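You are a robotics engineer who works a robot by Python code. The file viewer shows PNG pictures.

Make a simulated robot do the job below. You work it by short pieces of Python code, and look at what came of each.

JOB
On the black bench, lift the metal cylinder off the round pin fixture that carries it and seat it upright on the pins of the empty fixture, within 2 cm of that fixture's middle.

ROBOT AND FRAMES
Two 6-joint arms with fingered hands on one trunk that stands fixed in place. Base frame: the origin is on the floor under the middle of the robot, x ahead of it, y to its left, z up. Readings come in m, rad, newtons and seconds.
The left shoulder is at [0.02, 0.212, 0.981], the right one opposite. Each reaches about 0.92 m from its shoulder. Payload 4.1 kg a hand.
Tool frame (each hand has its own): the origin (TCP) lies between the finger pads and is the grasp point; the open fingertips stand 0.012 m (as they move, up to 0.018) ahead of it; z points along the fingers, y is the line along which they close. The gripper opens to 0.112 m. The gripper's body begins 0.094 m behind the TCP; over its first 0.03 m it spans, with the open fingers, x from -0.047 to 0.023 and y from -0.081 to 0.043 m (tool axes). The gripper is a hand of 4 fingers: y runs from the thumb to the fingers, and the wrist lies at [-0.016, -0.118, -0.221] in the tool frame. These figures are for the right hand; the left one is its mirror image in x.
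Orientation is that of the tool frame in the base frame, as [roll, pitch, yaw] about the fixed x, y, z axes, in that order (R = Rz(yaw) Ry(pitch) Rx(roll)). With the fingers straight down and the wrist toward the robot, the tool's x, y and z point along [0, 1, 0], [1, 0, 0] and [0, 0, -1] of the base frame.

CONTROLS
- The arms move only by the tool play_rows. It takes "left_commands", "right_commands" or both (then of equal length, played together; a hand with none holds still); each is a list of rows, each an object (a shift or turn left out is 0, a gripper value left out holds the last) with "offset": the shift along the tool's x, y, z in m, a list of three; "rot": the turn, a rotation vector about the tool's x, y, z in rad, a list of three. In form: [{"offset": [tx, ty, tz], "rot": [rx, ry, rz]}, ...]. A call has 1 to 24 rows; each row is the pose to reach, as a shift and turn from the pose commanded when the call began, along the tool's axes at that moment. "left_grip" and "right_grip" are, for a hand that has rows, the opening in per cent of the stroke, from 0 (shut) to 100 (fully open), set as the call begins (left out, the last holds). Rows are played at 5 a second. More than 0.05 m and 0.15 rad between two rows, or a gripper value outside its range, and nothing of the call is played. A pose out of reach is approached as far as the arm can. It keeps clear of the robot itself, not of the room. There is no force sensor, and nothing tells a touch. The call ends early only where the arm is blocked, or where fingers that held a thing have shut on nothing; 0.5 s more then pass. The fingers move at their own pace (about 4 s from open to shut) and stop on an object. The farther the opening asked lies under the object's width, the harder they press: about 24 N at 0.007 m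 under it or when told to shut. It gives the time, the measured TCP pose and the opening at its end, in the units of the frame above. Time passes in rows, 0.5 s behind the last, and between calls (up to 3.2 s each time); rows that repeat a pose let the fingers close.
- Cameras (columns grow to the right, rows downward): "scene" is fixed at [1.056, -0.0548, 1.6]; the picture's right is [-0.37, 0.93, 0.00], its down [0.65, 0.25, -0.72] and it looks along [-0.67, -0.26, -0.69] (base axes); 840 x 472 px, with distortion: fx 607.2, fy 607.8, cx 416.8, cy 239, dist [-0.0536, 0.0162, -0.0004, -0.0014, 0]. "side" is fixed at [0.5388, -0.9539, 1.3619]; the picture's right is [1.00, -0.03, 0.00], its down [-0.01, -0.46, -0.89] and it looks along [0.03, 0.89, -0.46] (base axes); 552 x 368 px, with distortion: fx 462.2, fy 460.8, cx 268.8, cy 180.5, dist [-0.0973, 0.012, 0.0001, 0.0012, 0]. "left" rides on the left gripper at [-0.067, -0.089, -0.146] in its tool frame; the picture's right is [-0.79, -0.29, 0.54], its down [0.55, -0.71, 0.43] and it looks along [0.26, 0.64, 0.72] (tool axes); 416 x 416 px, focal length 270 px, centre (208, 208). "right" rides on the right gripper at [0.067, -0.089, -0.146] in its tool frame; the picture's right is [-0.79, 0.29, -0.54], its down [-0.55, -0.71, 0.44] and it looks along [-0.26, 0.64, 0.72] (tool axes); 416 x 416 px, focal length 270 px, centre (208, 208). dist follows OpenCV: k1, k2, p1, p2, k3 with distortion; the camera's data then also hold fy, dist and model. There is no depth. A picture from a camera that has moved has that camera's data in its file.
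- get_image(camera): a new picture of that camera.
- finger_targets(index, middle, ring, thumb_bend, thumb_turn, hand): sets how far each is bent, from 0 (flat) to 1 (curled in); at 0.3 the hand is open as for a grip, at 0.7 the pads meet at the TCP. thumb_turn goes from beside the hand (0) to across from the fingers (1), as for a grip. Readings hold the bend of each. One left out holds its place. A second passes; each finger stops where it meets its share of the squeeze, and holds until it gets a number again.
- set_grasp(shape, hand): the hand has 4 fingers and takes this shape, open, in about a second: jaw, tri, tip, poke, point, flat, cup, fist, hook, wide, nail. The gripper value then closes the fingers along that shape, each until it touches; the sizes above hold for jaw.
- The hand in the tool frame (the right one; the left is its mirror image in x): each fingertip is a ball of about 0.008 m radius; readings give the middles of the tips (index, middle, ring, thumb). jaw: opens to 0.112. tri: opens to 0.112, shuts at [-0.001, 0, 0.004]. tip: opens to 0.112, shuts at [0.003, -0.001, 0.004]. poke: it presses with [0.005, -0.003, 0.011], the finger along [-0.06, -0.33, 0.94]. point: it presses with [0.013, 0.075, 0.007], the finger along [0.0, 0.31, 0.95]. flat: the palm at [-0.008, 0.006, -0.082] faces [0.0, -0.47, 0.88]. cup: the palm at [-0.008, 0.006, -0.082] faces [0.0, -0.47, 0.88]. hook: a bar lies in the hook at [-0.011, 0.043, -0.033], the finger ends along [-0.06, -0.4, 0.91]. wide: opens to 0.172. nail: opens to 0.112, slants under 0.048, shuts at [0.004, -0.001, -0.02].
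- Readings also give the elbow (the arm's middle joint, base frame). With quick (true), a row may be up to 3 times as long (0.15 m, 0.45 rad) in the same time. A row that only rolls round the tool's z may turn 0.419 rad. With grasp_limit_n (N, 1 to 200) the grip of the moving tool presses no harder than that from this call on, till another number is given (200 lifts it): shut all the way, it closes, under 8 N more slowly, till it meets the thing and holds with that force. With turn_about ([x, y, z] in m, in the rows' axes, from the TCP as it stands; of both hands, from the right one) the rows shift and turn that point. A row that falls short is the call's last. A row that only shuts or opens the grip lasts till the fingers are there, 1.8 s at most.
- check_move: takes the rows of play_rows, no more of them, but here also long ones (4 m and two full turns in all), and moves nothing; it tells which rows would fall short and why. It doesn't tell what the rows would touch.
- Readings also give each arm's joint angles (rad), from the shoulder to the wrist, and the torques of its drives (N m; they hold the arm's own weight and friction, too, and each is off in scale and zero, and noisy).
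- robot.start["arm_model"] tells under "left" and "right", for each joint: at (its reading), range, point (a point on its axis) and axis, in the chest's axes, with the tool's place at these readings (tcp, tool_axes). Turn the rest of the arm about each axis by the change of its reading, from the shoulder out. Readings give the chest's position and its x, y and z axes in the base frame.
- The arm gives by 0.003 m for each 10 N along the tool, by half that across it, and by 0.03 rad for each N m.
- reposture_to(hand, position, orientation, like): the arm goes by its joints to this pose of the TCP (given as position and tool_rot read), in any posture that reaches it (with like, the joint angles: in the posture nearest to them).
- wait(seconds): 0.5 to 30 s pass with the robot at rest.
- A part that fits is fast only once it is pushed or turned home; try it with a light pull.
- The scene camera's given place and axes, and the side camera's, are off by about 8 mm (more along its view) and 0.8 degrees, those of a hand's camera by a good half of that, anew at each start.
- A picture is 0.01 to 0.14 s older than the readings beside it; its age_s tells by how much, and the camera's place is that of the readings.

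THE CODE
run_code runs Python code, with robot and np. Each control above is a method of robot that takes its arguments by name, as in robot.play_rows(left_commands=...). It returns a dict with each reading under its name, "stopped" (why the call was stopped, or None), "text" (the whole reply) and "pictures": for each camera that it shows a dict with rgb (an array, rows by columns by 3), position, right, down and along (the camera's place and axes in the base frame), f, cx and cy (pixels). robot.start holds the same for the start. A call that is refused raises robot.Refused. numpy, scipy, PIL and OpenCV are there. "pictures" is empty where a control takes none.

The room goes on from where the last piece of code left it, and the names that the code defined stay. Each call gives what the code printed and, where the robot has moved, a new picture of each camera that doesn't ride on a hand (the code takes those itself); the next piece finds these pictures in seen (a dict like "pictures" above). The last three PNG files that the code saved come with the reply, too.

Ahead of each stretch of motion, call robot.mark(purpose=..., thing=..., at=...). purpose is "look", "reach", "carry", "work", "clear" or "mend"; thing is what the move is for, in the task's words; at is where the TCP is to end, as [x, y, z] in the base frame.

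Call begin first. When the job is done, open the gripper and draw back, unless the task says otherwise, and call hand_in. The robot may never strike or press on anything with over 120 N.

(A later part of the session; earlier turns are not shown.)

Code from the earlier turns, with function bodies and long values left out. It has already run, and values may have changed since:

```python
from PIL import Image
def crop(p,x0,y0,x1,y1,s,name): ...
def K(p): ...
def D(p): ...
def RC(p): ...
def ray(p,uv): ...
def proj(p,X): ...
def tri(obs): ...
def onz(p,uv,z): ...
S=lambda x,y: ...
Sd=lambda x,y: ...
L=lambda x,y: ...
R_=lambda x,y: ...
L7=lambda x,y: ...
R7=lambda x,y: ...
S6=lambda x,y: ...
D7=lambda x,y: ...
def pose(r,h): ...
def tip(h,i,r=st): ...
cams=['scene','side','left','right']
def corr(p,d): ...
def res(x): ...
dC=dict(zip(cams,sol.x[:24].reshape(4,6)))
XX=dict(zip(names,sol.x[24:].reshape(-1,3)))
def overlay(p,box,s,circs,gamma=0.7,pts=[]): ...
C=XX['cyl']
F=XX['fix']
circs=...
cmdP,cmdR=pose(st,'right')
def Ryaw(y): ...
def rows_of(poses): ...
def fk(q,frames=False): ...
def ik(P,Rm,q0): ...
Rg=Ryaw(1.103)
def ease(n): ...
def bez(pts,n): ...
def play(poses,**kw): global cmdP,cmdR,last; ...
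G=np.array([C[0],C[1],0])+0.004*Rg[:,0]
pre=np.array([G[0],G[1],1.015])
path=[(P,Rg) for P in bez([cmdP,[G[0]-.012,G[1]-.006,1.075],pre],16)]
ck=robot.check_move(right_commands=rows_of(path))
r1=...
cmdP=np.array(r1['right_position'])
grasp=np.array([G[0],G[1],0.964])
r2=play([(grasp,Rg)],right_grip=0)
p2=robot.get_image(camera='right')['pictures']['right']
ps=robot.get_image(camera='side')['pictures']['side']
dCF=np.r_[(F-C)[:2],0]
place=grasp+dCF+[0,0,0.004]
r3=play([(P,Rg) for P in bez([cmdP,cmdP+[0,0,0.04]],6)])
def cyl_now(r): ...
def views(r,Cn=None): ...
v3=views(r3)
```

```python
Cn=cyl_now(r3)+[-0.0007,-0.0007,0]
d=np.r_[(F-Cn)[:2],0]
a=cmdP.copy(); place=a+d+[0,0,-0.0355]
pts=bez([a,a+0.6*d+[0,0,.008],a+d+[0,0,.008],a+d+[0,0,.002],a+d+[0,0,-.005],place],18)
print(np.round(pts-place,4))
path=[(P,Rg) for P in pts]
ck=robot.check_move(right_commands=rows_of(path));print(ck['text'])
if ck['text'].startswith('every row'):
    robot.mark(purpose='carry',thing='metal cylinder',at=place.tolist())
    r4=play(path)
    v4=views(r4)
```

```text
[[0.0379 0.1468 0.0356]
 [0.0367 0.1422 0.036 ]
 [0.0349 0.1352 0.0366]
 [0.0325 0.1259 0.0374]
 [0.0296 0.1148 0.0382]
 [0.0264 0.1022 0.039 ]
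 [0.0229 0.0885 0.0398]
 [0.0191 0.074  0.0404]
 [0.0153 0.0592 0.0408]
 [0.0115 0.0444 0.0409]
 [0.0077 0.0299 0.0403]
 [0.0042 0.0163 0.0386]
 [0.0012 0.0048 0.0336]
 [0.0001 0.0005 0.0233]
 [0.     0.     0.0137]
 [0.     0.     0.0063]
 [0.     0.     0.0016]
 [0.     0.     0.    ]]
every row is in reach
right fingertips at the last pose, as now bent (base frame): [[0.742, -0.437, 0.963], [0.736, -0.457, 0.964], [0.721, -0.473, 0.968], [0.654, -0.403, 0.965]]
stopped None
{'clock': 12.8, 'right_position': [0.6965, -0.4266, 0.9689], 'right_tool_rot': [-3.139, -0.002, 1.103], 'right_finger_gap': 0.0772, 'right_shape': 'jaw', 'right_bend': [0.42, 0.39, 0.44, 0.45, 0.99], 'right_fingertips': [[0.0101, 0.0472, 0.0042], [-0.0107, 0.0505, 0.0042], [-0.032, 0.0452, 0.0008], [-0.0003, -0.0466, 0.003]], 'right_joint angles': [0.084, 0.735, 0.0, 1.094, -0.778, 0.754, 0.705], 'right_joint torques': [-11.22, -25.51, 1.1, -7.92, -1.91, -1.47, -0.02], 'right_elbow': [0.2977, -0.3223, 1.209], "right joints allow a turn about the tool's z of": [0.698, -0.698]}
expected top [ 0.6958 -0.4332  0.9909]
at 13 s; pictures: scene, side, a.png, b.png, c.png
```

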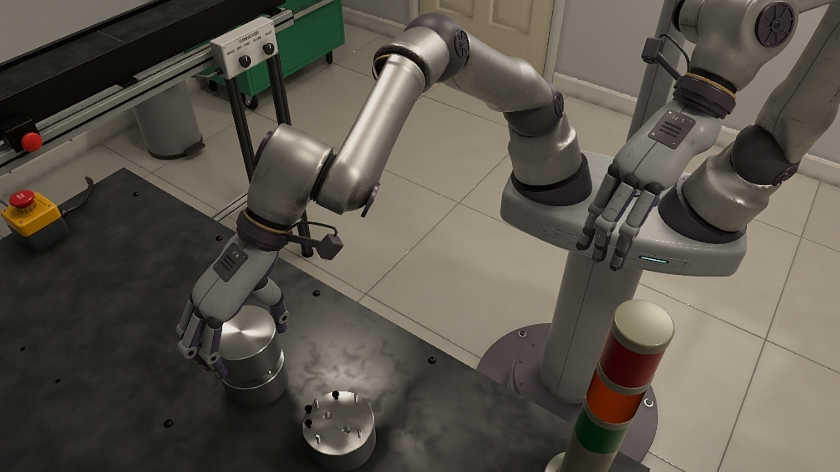

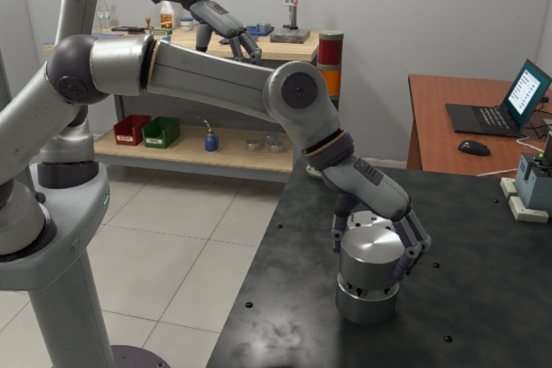

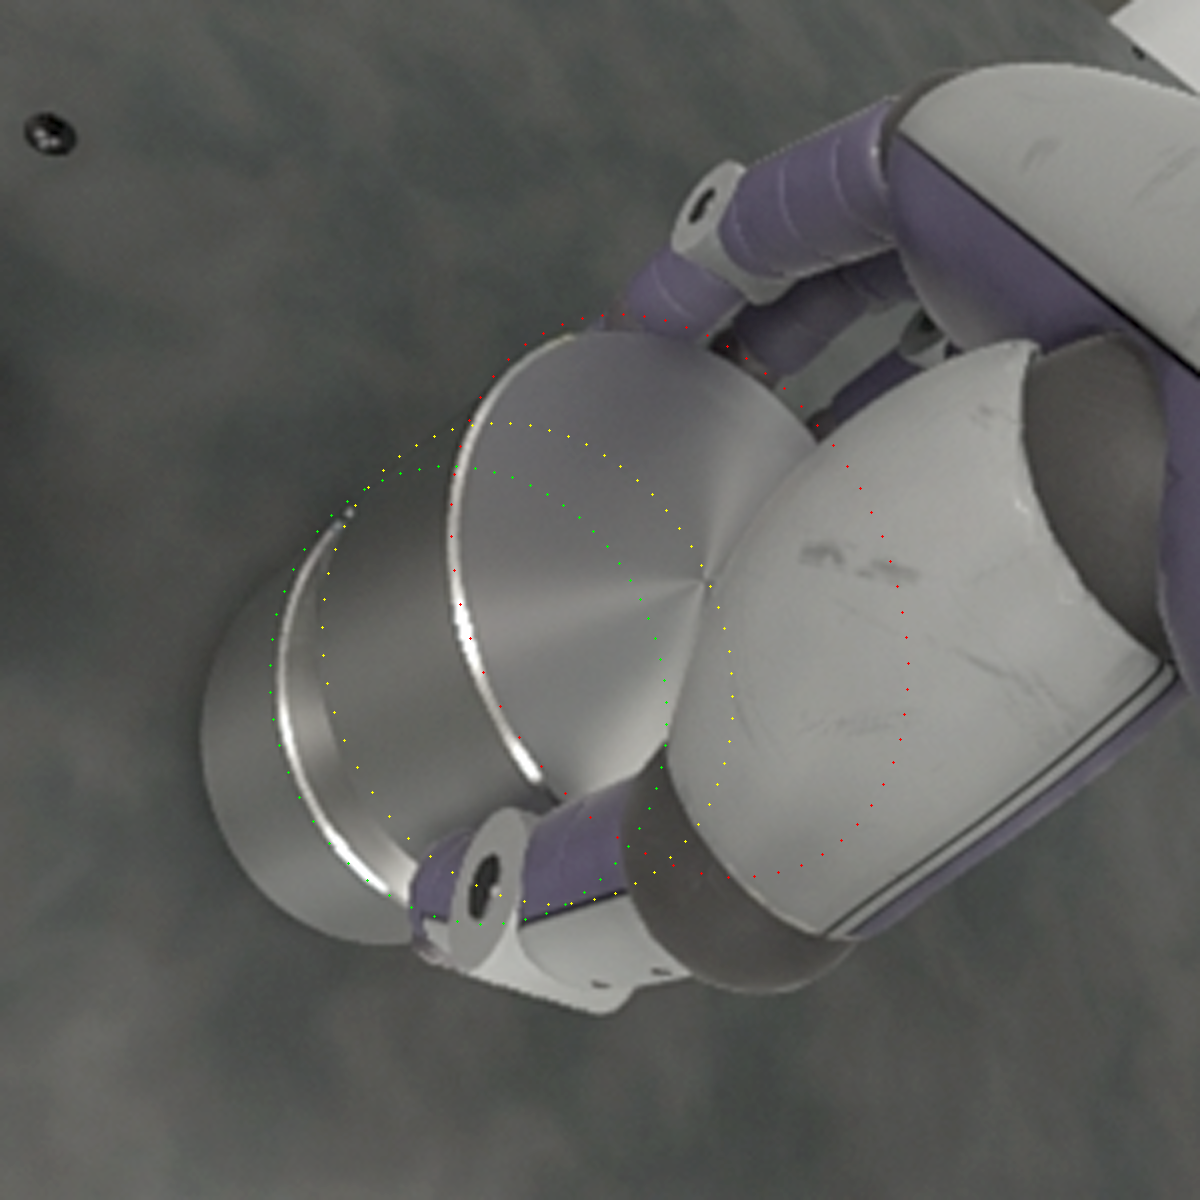

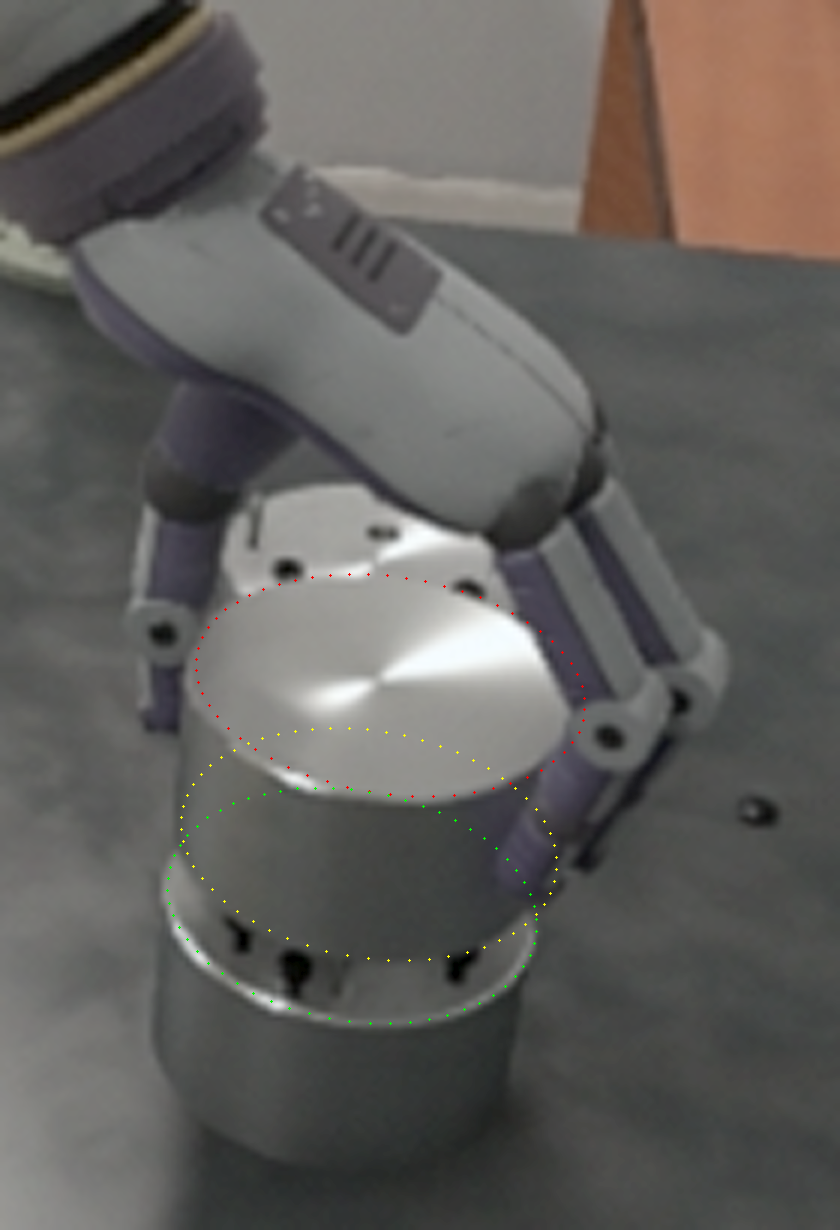

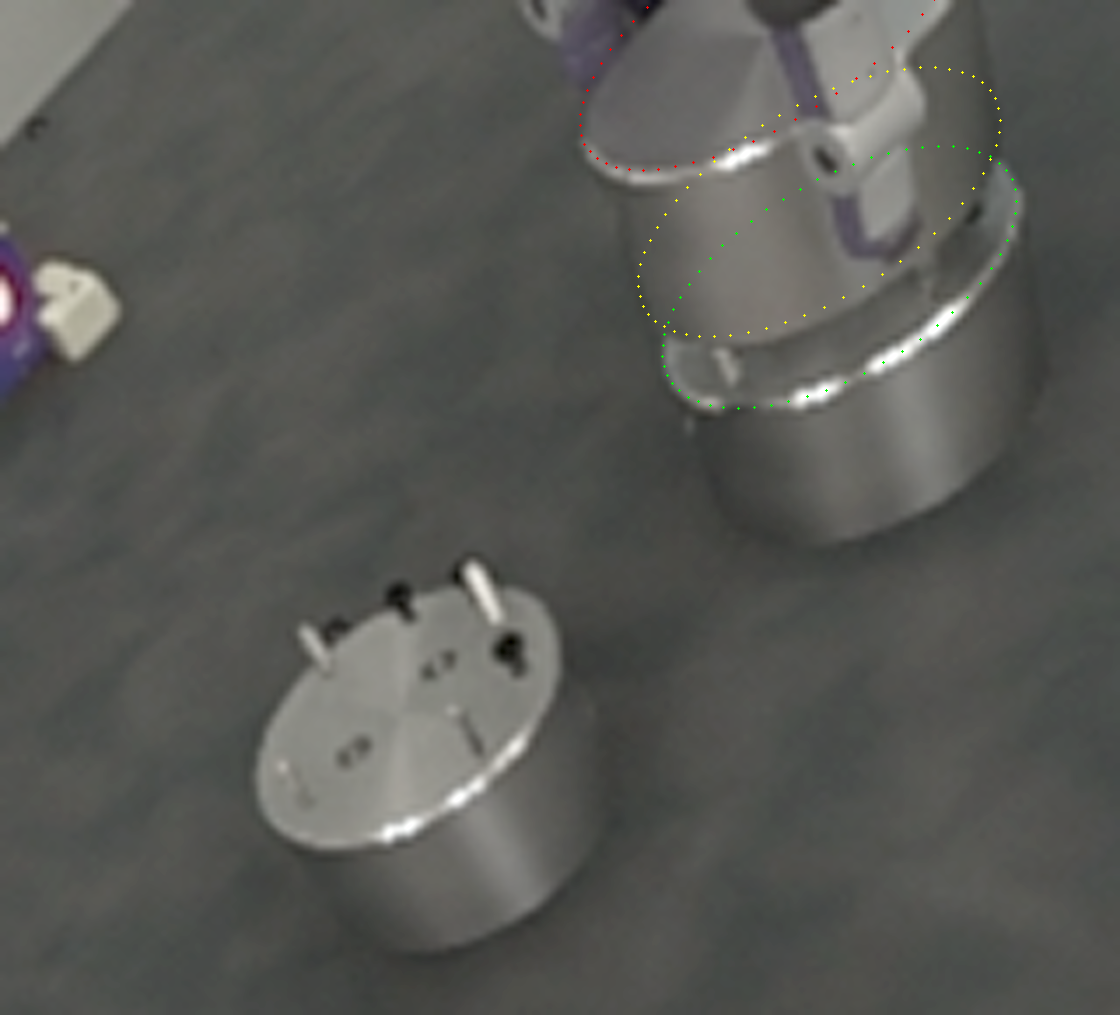

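```python
Ll=lambda x,y:(v4['left'],(200+x/7,y/7))
S3=lambda x,y:(v3['side'],(310+x/6,130+y/6))
print('src centre',tri([Ll(402,712),S3(378,562)]))
print('src D top',tri([Ll(455,710),S3(258,495)]),'base',tri([Ll(480,757),S3(253,547)]))
print('src B top',tri([Ll(303,628),S3(506,533)]),'base',tri([Ll(330,670),S3(499,578)]))
print('src C top',tri([Ll(472,565),S3(376,580)]),'base',tri([Ll(500,622),S3(371,628)]))
crop(v4['scene'],200,290,390,472,6,'a.png')
crop(v4['side'],325,215,425,330,10,'b.png')
crop(v4['left'],275,0,360,85,12,'c.png')
def Jz(q):
    P,_,fr=fk(q,True);return np.array([np.cross(a,P-p)[2] for p,a in fr])
for r in [r1,r2,r3,r4]: print(np.array(r['right_joint torques']),Jz(r['right_joint angles']))
```

```text
src centre (array([ 0.7331, -0.282 ,  0.9248]), [array([-0.2, -0.1]), array([-0.1,  0.1])])
src D top (array([ 0.6983, -0.2721,  0.9419]), [array([-0.3, -0.1]), array([-0.2,  0.2])]) base (array([ 0.6985, -0.2723,  0.9245]), [array([-0.2, -0. ]), array([-0.1,  0.1])])
src B top (array([ 0.767 , -0.2914,  0.941 ]), [array([0.4, 0.2]), array([ 0.4, -0.4])]) base (array([ 0.7666, -0.2914,  0.9253]), [array([0.2, 0.1]), array([ 0.2, -0.2])])
src C top (array([ 0.7239, -0.3163,  0.9418]), [array([0.2, 0.1]), array([ 0.3, -0.2])]) base (array([ 0.7236, -0.315 ,  0.9239]), [array([-0.4, -0.1]), array([-0.4,  0.3])])
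[ -9.68 -21.36   1.06  -5.05  -1.39  -0.77  -0.03] [-0.2448 -0.6487 -0.     -0.366  -0.1162 -0.092   0.01  ]
[ -9.26 -21.69   1.03  -5.79  -1.24  -0.5   -0.06] [-0.2446 -0.6546 -0.     -0.3754 -0.1138 -0.0766  0.0099]
[-12.21 -26.66   1.1   -7.64  -2.35  -1.27   0.02] [-0.2447 -0.6501 -0.     -0.3699 -0.1164 -0.0874  0.01  ]
[-11.22 -25.51   1.1   -7.92  -1.91  -1.47  -0.02] [-0.2318 -0.6506 -0.     -0.3836 -0.0932 -0.0988  0.01  ]
at 13 s; pictures: a.png, b.png, c.png
```

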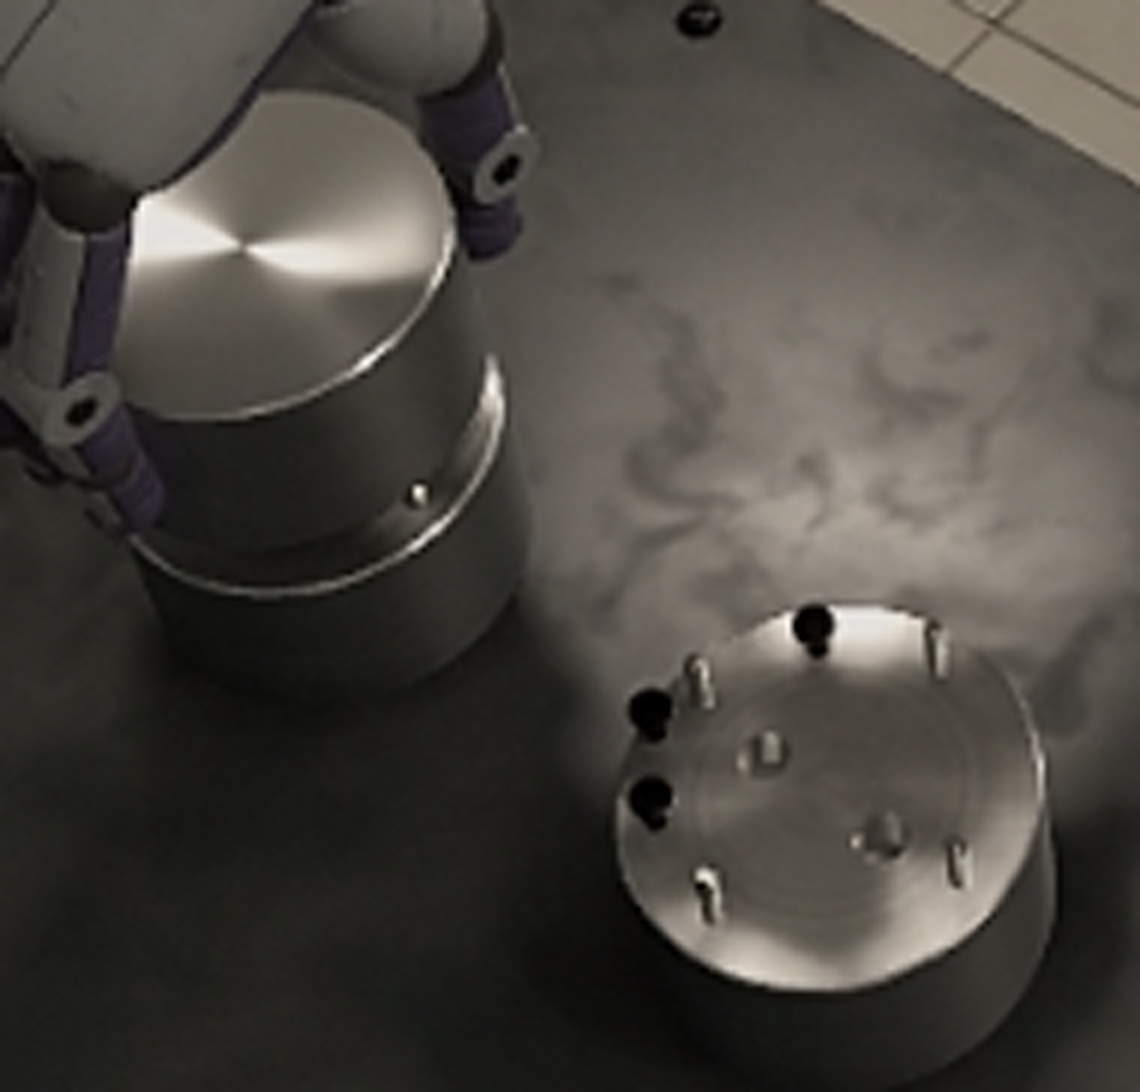

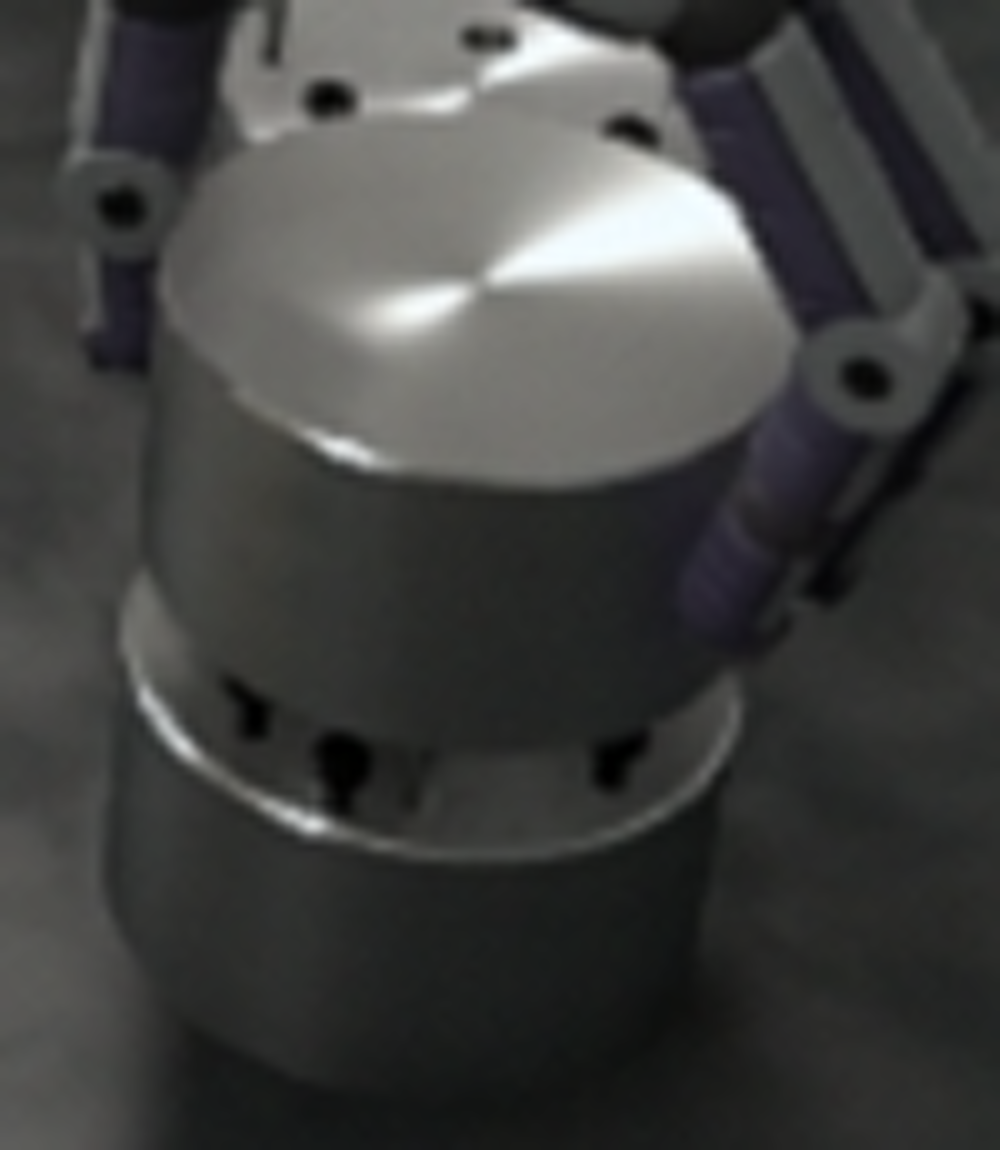

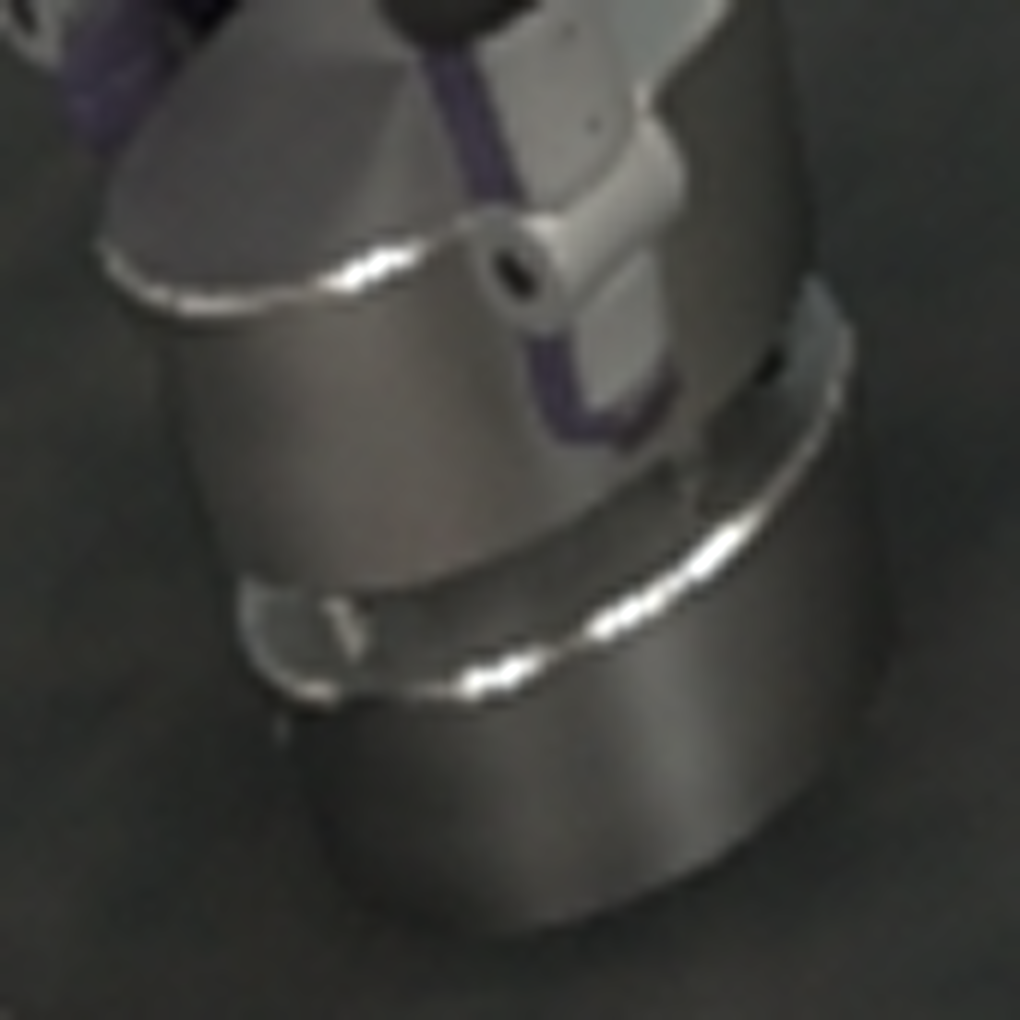

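```python
Cn,e=tri([(v4['scene'],(200+245/6,290+249/6)),(v4['side'],(325+48.2,215+28.3)),(v4['left'],(275+412/12,62/12))])
print(Cn,e,Cn-F, 'above old height',Cn[2]-C[2])
Fs,e=tri([Ll(402,712),S3(378,562),(v4['scene'],(200+825/6,290+793/6))]);print(Fs,e,C-Fs)
for c,uv in [('B',(712,918)),('D',(940,676)),('A',(962,884)),('C',(707,706))]: print(c,onz(v4['scene'],(200+uv[0]/6,290+uv[1]/6),F[2])-Fs, XX[c+'b']-F)
```

```text
[ 0.694  -0.4315  0.9896] [array([-0. ,  0.1]), array([-0. , -0.1]), array([ 0.1, -0. ])] [-0.0002 -0.0001  0.0648] above old height 0.005380928230761639
[ 0.7329 -0.2821  0.9249] [array([-0.1, -0.2]), array([-0.2,  0.1]), array([0.1, 0.2])] [-0.0009  0.0006  0.0593]
B [ 0.0331 -0.009  -0.0001] [ 0.0341 -0.0087 -0.0001]
D [-0.0337  0.0103 -0.0001] [-0.0347  0.0086 -0.0003]
A [ 0.0081  0.0347 -0.0001] [ 0.0085  0.0339 -0.0005]
C [-0.0095 -0.0323 -0.0001] [-0.0088 -0.0336  0.0002]
at 13 s; pictures: none, as the robot has not moved
```

```python
place=cmdP+[0,0,-0.007]
robot.mark(purpose='carry',thing='metal cylinder',at=place.tolist())
r5=play([(P,Rg) for P in bez([cmdP,place],3)])
v5=views(r5,np.r_[F[:2],C[2]])
crop(v5['scene'],200,290,390,472,6,'a.png')
```

```text
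stopped None
{'clock': 13.7, 'right_position': [0.6956, -0.4267, 0.9642], 'right_tool_rot': [-3.139, 0.001, 1.103], 'right_finger_gap': 0.0775, 'right_shape': 'jaw', 'right_bend': [0.42, 0.4, 0.44, 0.45, 0.99], 'right_fingertips': [[0.0103, 0.0461, 0.005], [-0.0109, 0.0503, 0.0039], [-0.0315, 0.0437, -0.0001], [-0.0003, -0.0466, 0.003]], 'right_joint angles': [0.089, 0.737, 0.0, 1.112, -0.791, 0.738, 0.717], 'right_joint torques': [-10.64, -23.33, 1.16, -7.17, -1.66, -1.7, 0.09], 'right_elbow': [0.2975, -0.3199, 1.2088], "right joints allow a turn about the tool's z of": [0.698, -0.698]}
expected top [ 0.6941 -0.4313  0.9843]
at 14 s; pictures: scene, side, b.png, c.png, a.png
```

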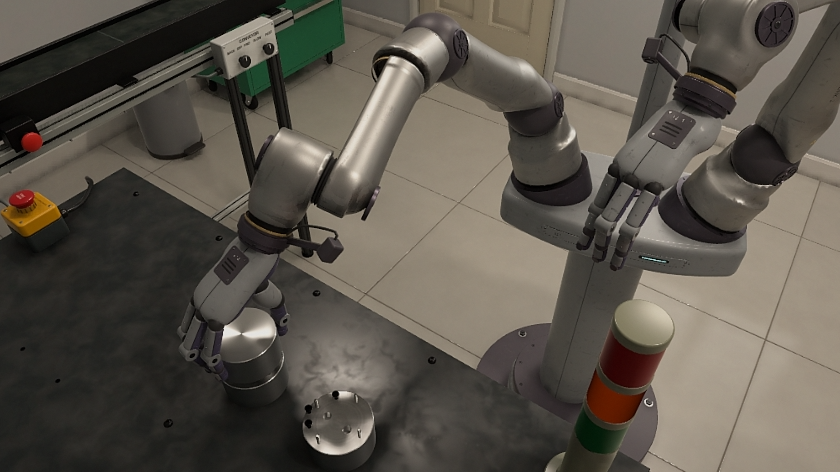

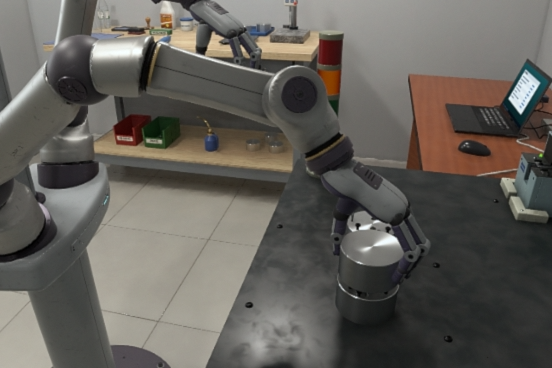

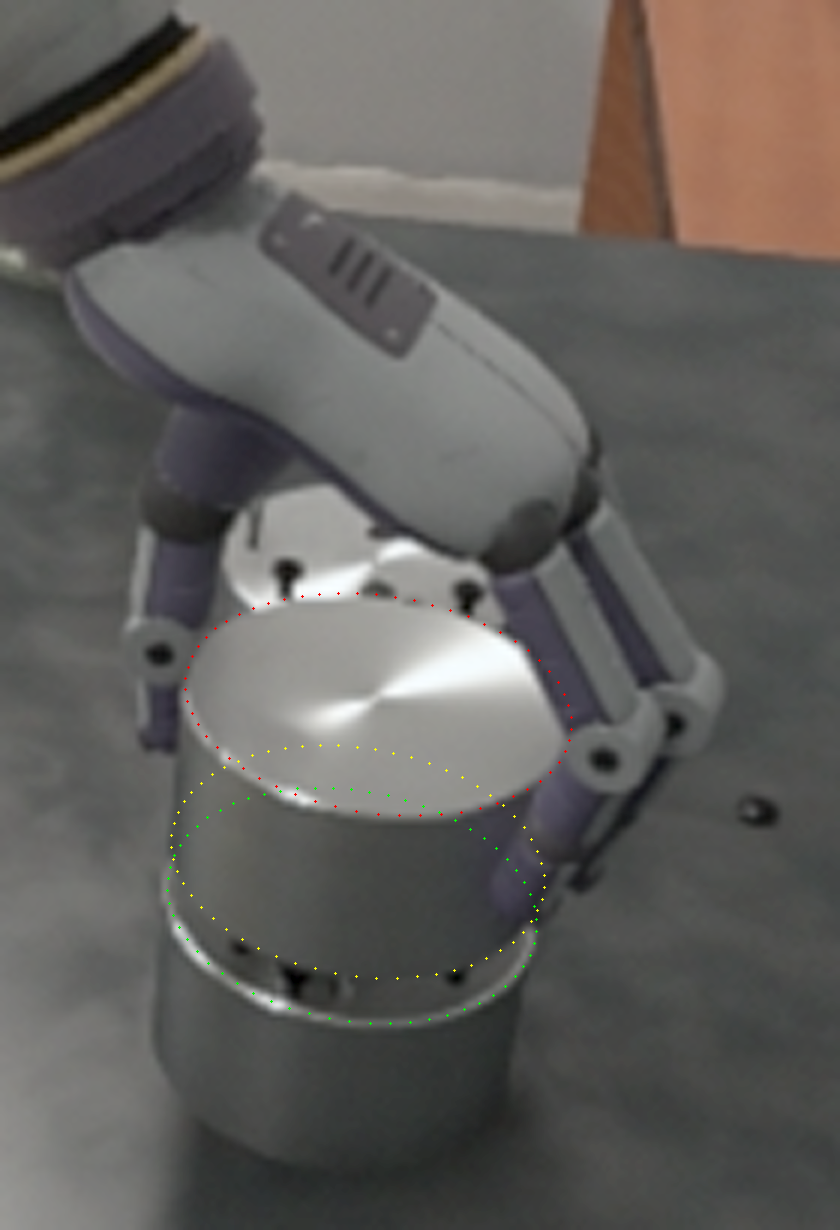

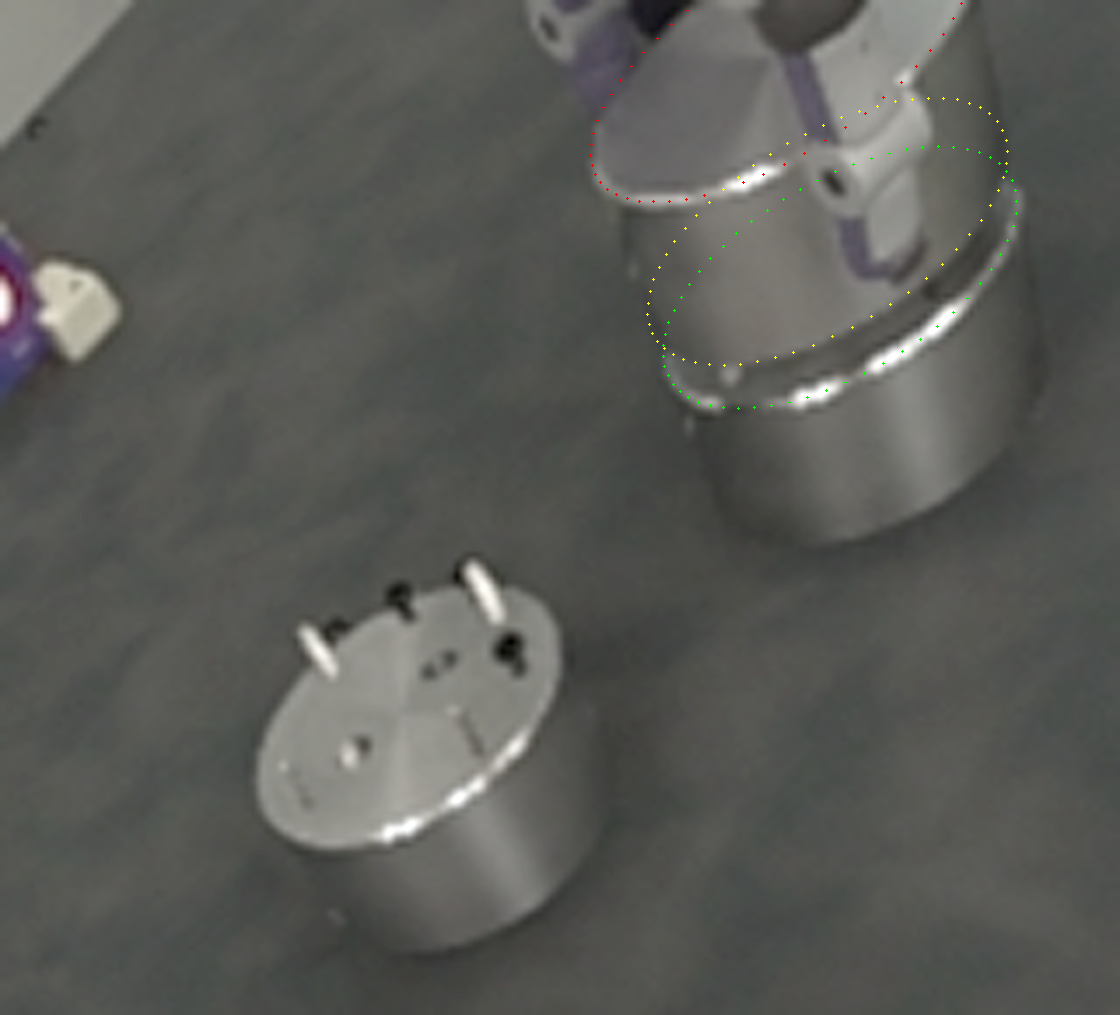

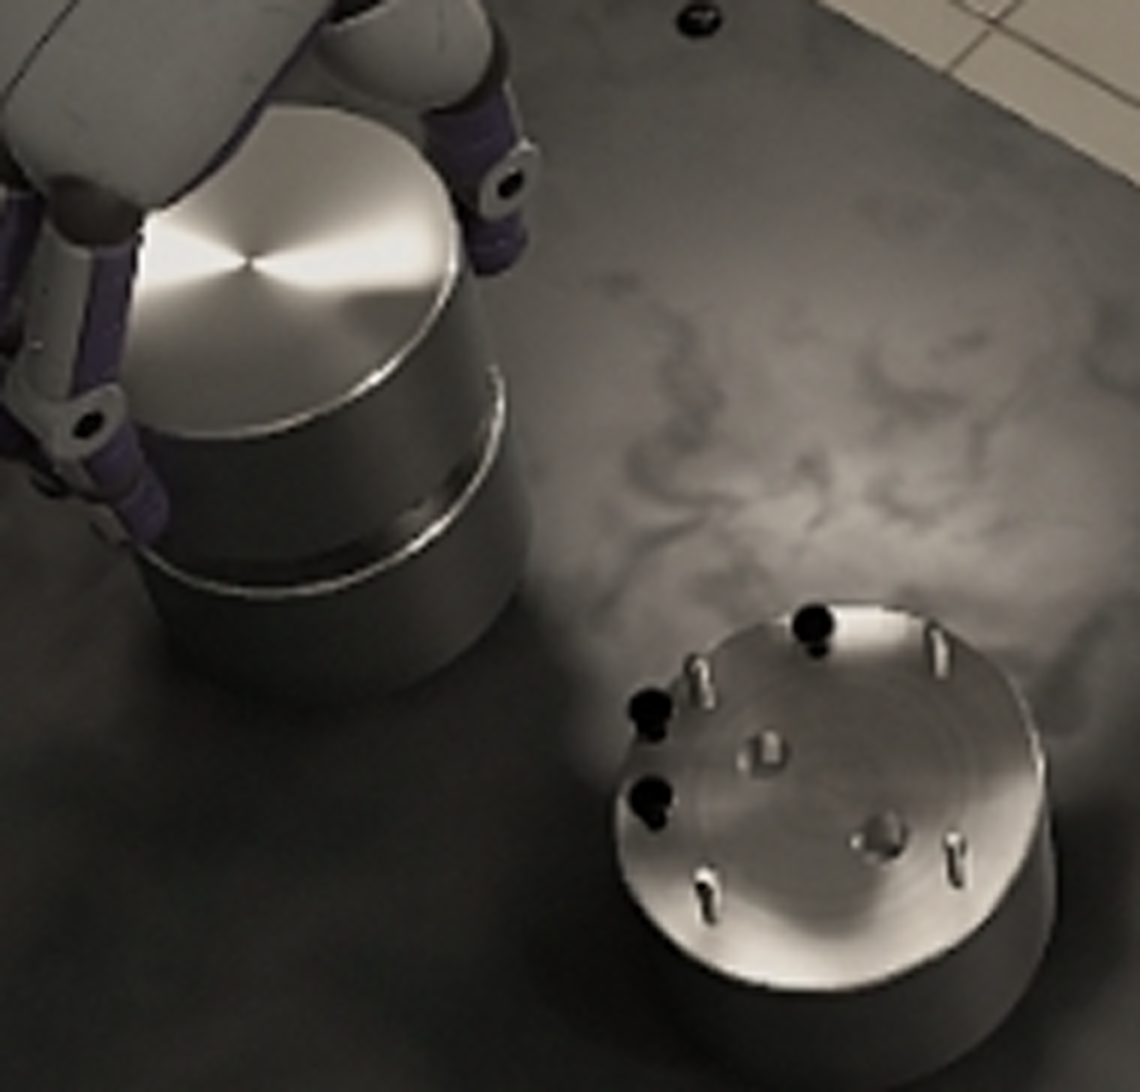

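```python
a=cmdP.copy(); end=np.array([0.57,-0.44,1.10])
pts=bez([a,a+[0,0,.05],a+[0,0,.085],a+[-.005,0,.11],end],13)
print(np.round(pts-a,4))
path=[(P,Rg) for P in pts]
ck=robot.check_move(right_commands=rows_of(path));print(ck['text'])
if ck['text'].startswith('every row'):
    robot.mark(purpose='clear',thing='metal cylinder',at=end.tolist())
    r6=play([(a,Rg)],right_grip=100)
    if r6['right_finger_gap']>0.105:
        r7=play(path)
        v7=views(r7,np.r_[F[:2],C[2]])
        crop(v7['scene'],200,290,390,472,6,'a.png')
```

```text
[[-0.     -0.      0.0036]
 [-0.     -0.      0.0138]
 [-0.0001 -0.      0.0292]
 [-0.001  -0.0001  0.0487]
 [-0.0051 -0.0005  0.0708]
 [-0.0169 -0.0017  0.0918]
 [-0.0361 -0.0037  0.1073]
 [-0.0578 -0.0061  0.118 ]
 [-0.0788 -0.0084  0.1257]
 [-0.0974 -0.0105  0.1313]
 [-0.1123 -0.0122  0.1352]
 [-0.122  -0.0133  0.1377]
 [-0.1256 -0.0137  0.1385]]
every row is in reach
right fingertips at the last pose, as now bent (base frame): [[0.617, -0.451, 1.094], [0.61, -0.471, 1.095], [0.595, -0.487, 1.099], [0.528, -0.417, 1.096]]
stopped None
{'clock': 15.0, 'right_position': [0.6965, -0.4255, 0.9603], 'right_tool_rot': [-3.141, -0.001, 1.103], 'right_finger_gap': 0.1119, 'right_shape': 'jaw', 'right_bend': [0.3, 0.3, 0.3, 0.3, 0.97], 'right_fingertips': [[0.0119, 0.0627, 0.0039], [-0.0103, 0.064, 0.0043], [-0.0342, 0.0632, 0.0013], [0.0005, -0.0663, 0.0017]], 'right_joint angles': [0.091, 0.737, 0.0, 1.122, -0.796, 0.73, 0.726], 'right_joint torques': [-8.84, -21.63, 1.04, -5.42, -1.1, -0.75, -0.09], 'right_elbow': [0.294, -0.3219, 1.2136], "right joints allow a turn about the tool's z of": [0.698, -0.698]}
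stopped None
{'clock': 18.0, 'right_position': [0.5711, -0.4387, 1.0996], 'right_tool_rot': [-3.141, -0.001, 1.103], 'right_finger_gap': 0.1119, 'right_shape': 'jaw', 'right_bend': [0.3, 0.3, 0.3, 0.3, 0.97], 'right_fingertips': [[0.0119, 0.0627, 0.0039], [-0.0103, 0.064, 0.0043], [-0.0337, 0.0647, 0.0009], [0.0005, -0.0663, 0.0017]], 'right_joint angles': [0.03, 0.318, 0.0, 1.379, -0.721, 0.887, 0.634], 'right_joint torques': [-6.1, -14.56, 1.15, -5.86, -1.08, -0.7, -0.13], 'right_elbow': [0.1692, -0.3323, 1.3014], "right joints allow a turn about the tool's z of": [1.222, -1.047]}
expected top [ 0.6941 -0.4313  0.9843]
at 18 s; pictures: scene, side, b.png, c.png, a.png
```

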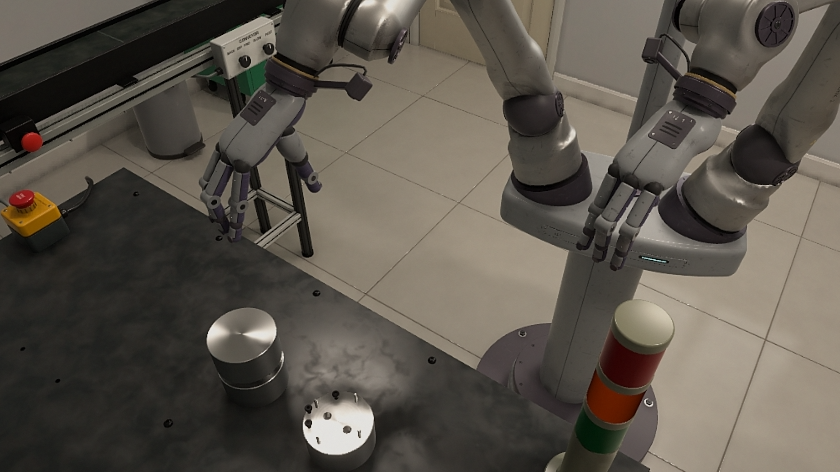

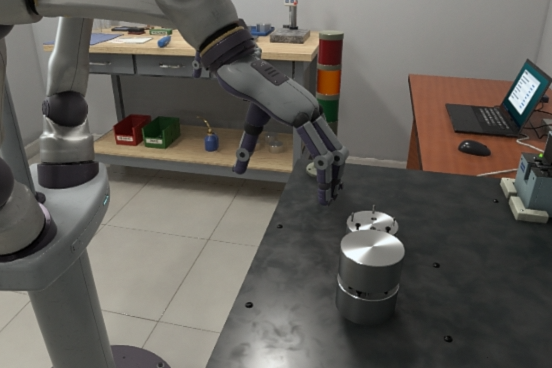

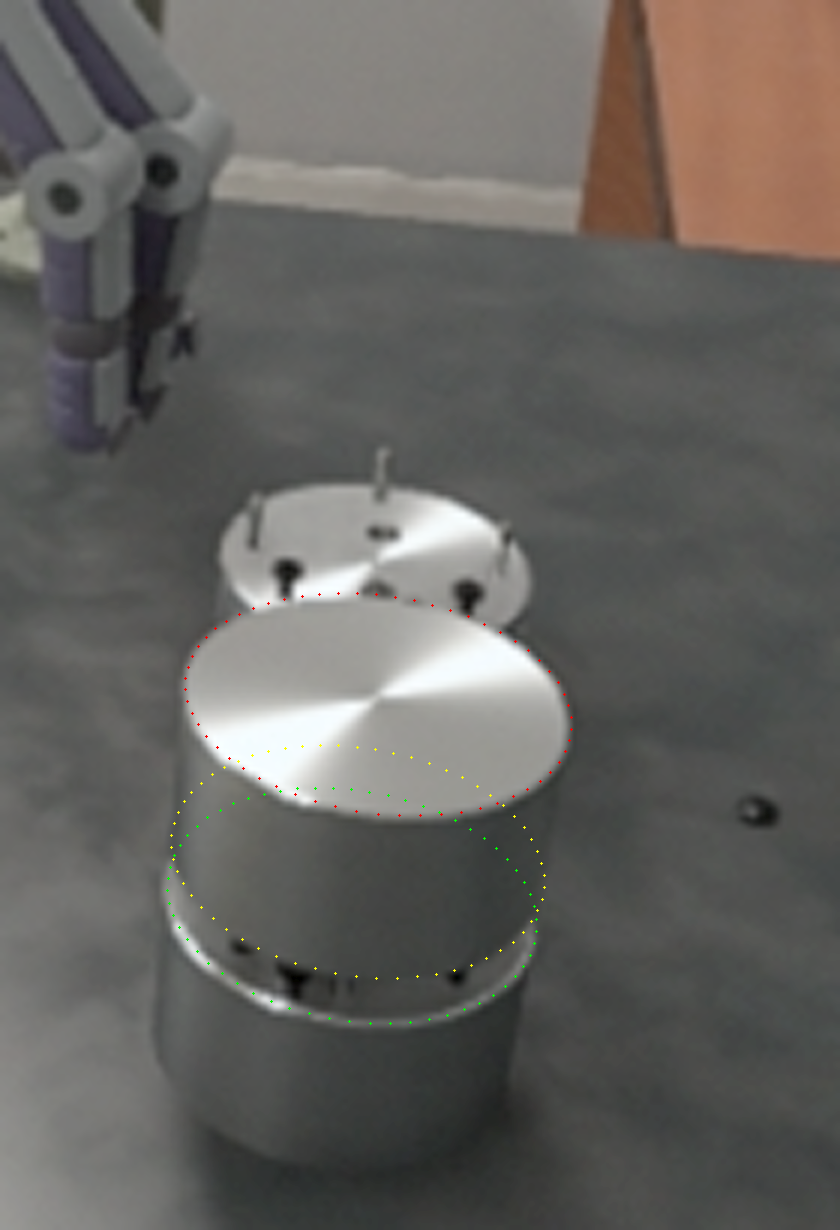

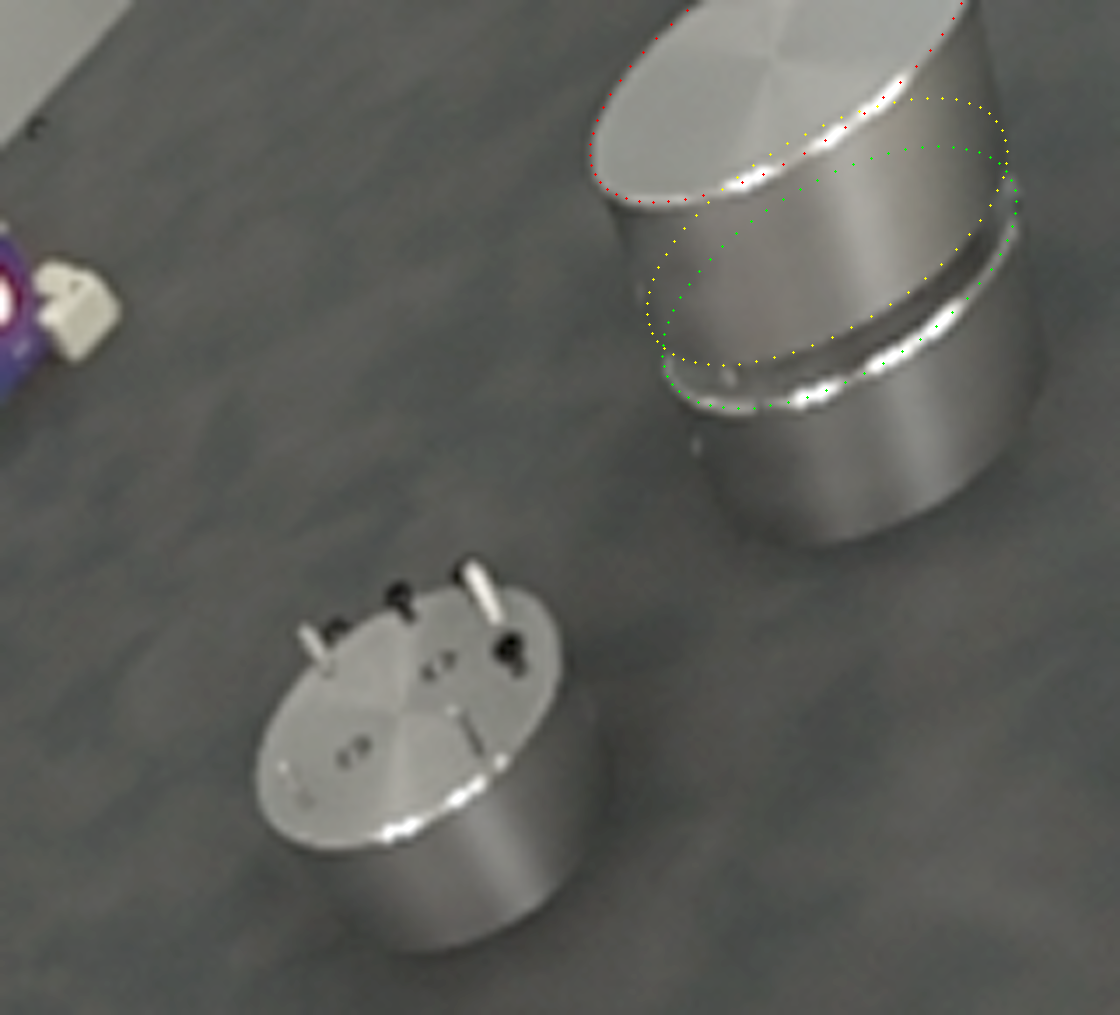

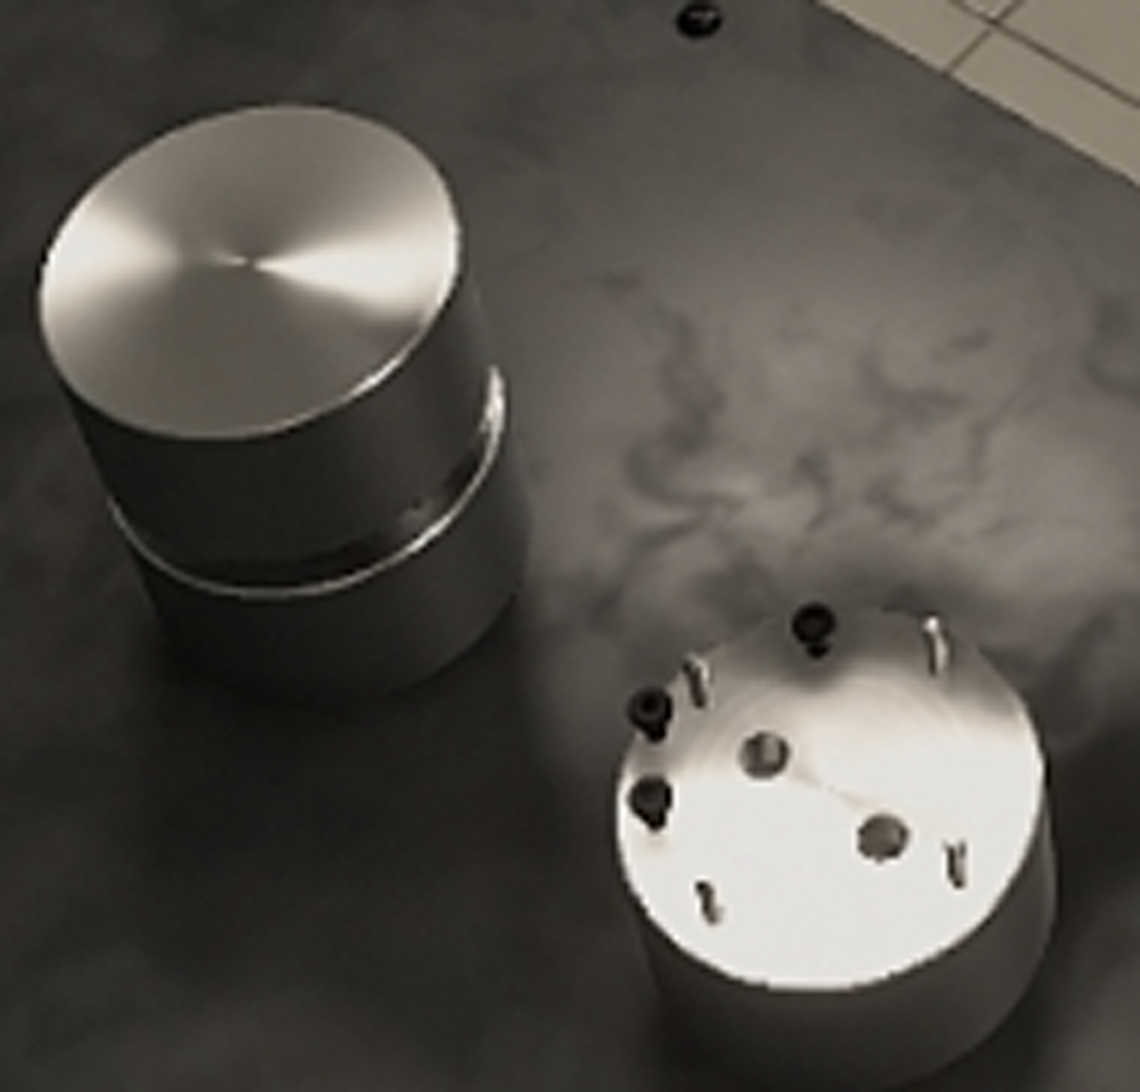

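```python
Cf,e=tri([(v7['scene'],(200+250/6,290+263/6)),(v7['side'],(310+378/6,130+698/6)),(v7['left'],(200+772/7,60/7))])
print(Cf,e,'offset mm',1000*np.linalg.norm((Cf-F)[:2]),'height vs start mm',1000*(Cf[2]-C[2]))
```

```text
[ 0.6939 -0.4315  0.9843] [array([0. , 0.3]), array([-0.3,  0. ]), array([-0. , -0.3])] offset mm 0.2800110510260842 height vs start mm 0.051956378023132466
at 18 s; pictures: none, as the robot has not moved
```

Request:
hand_in()

```text
Handed in.
```

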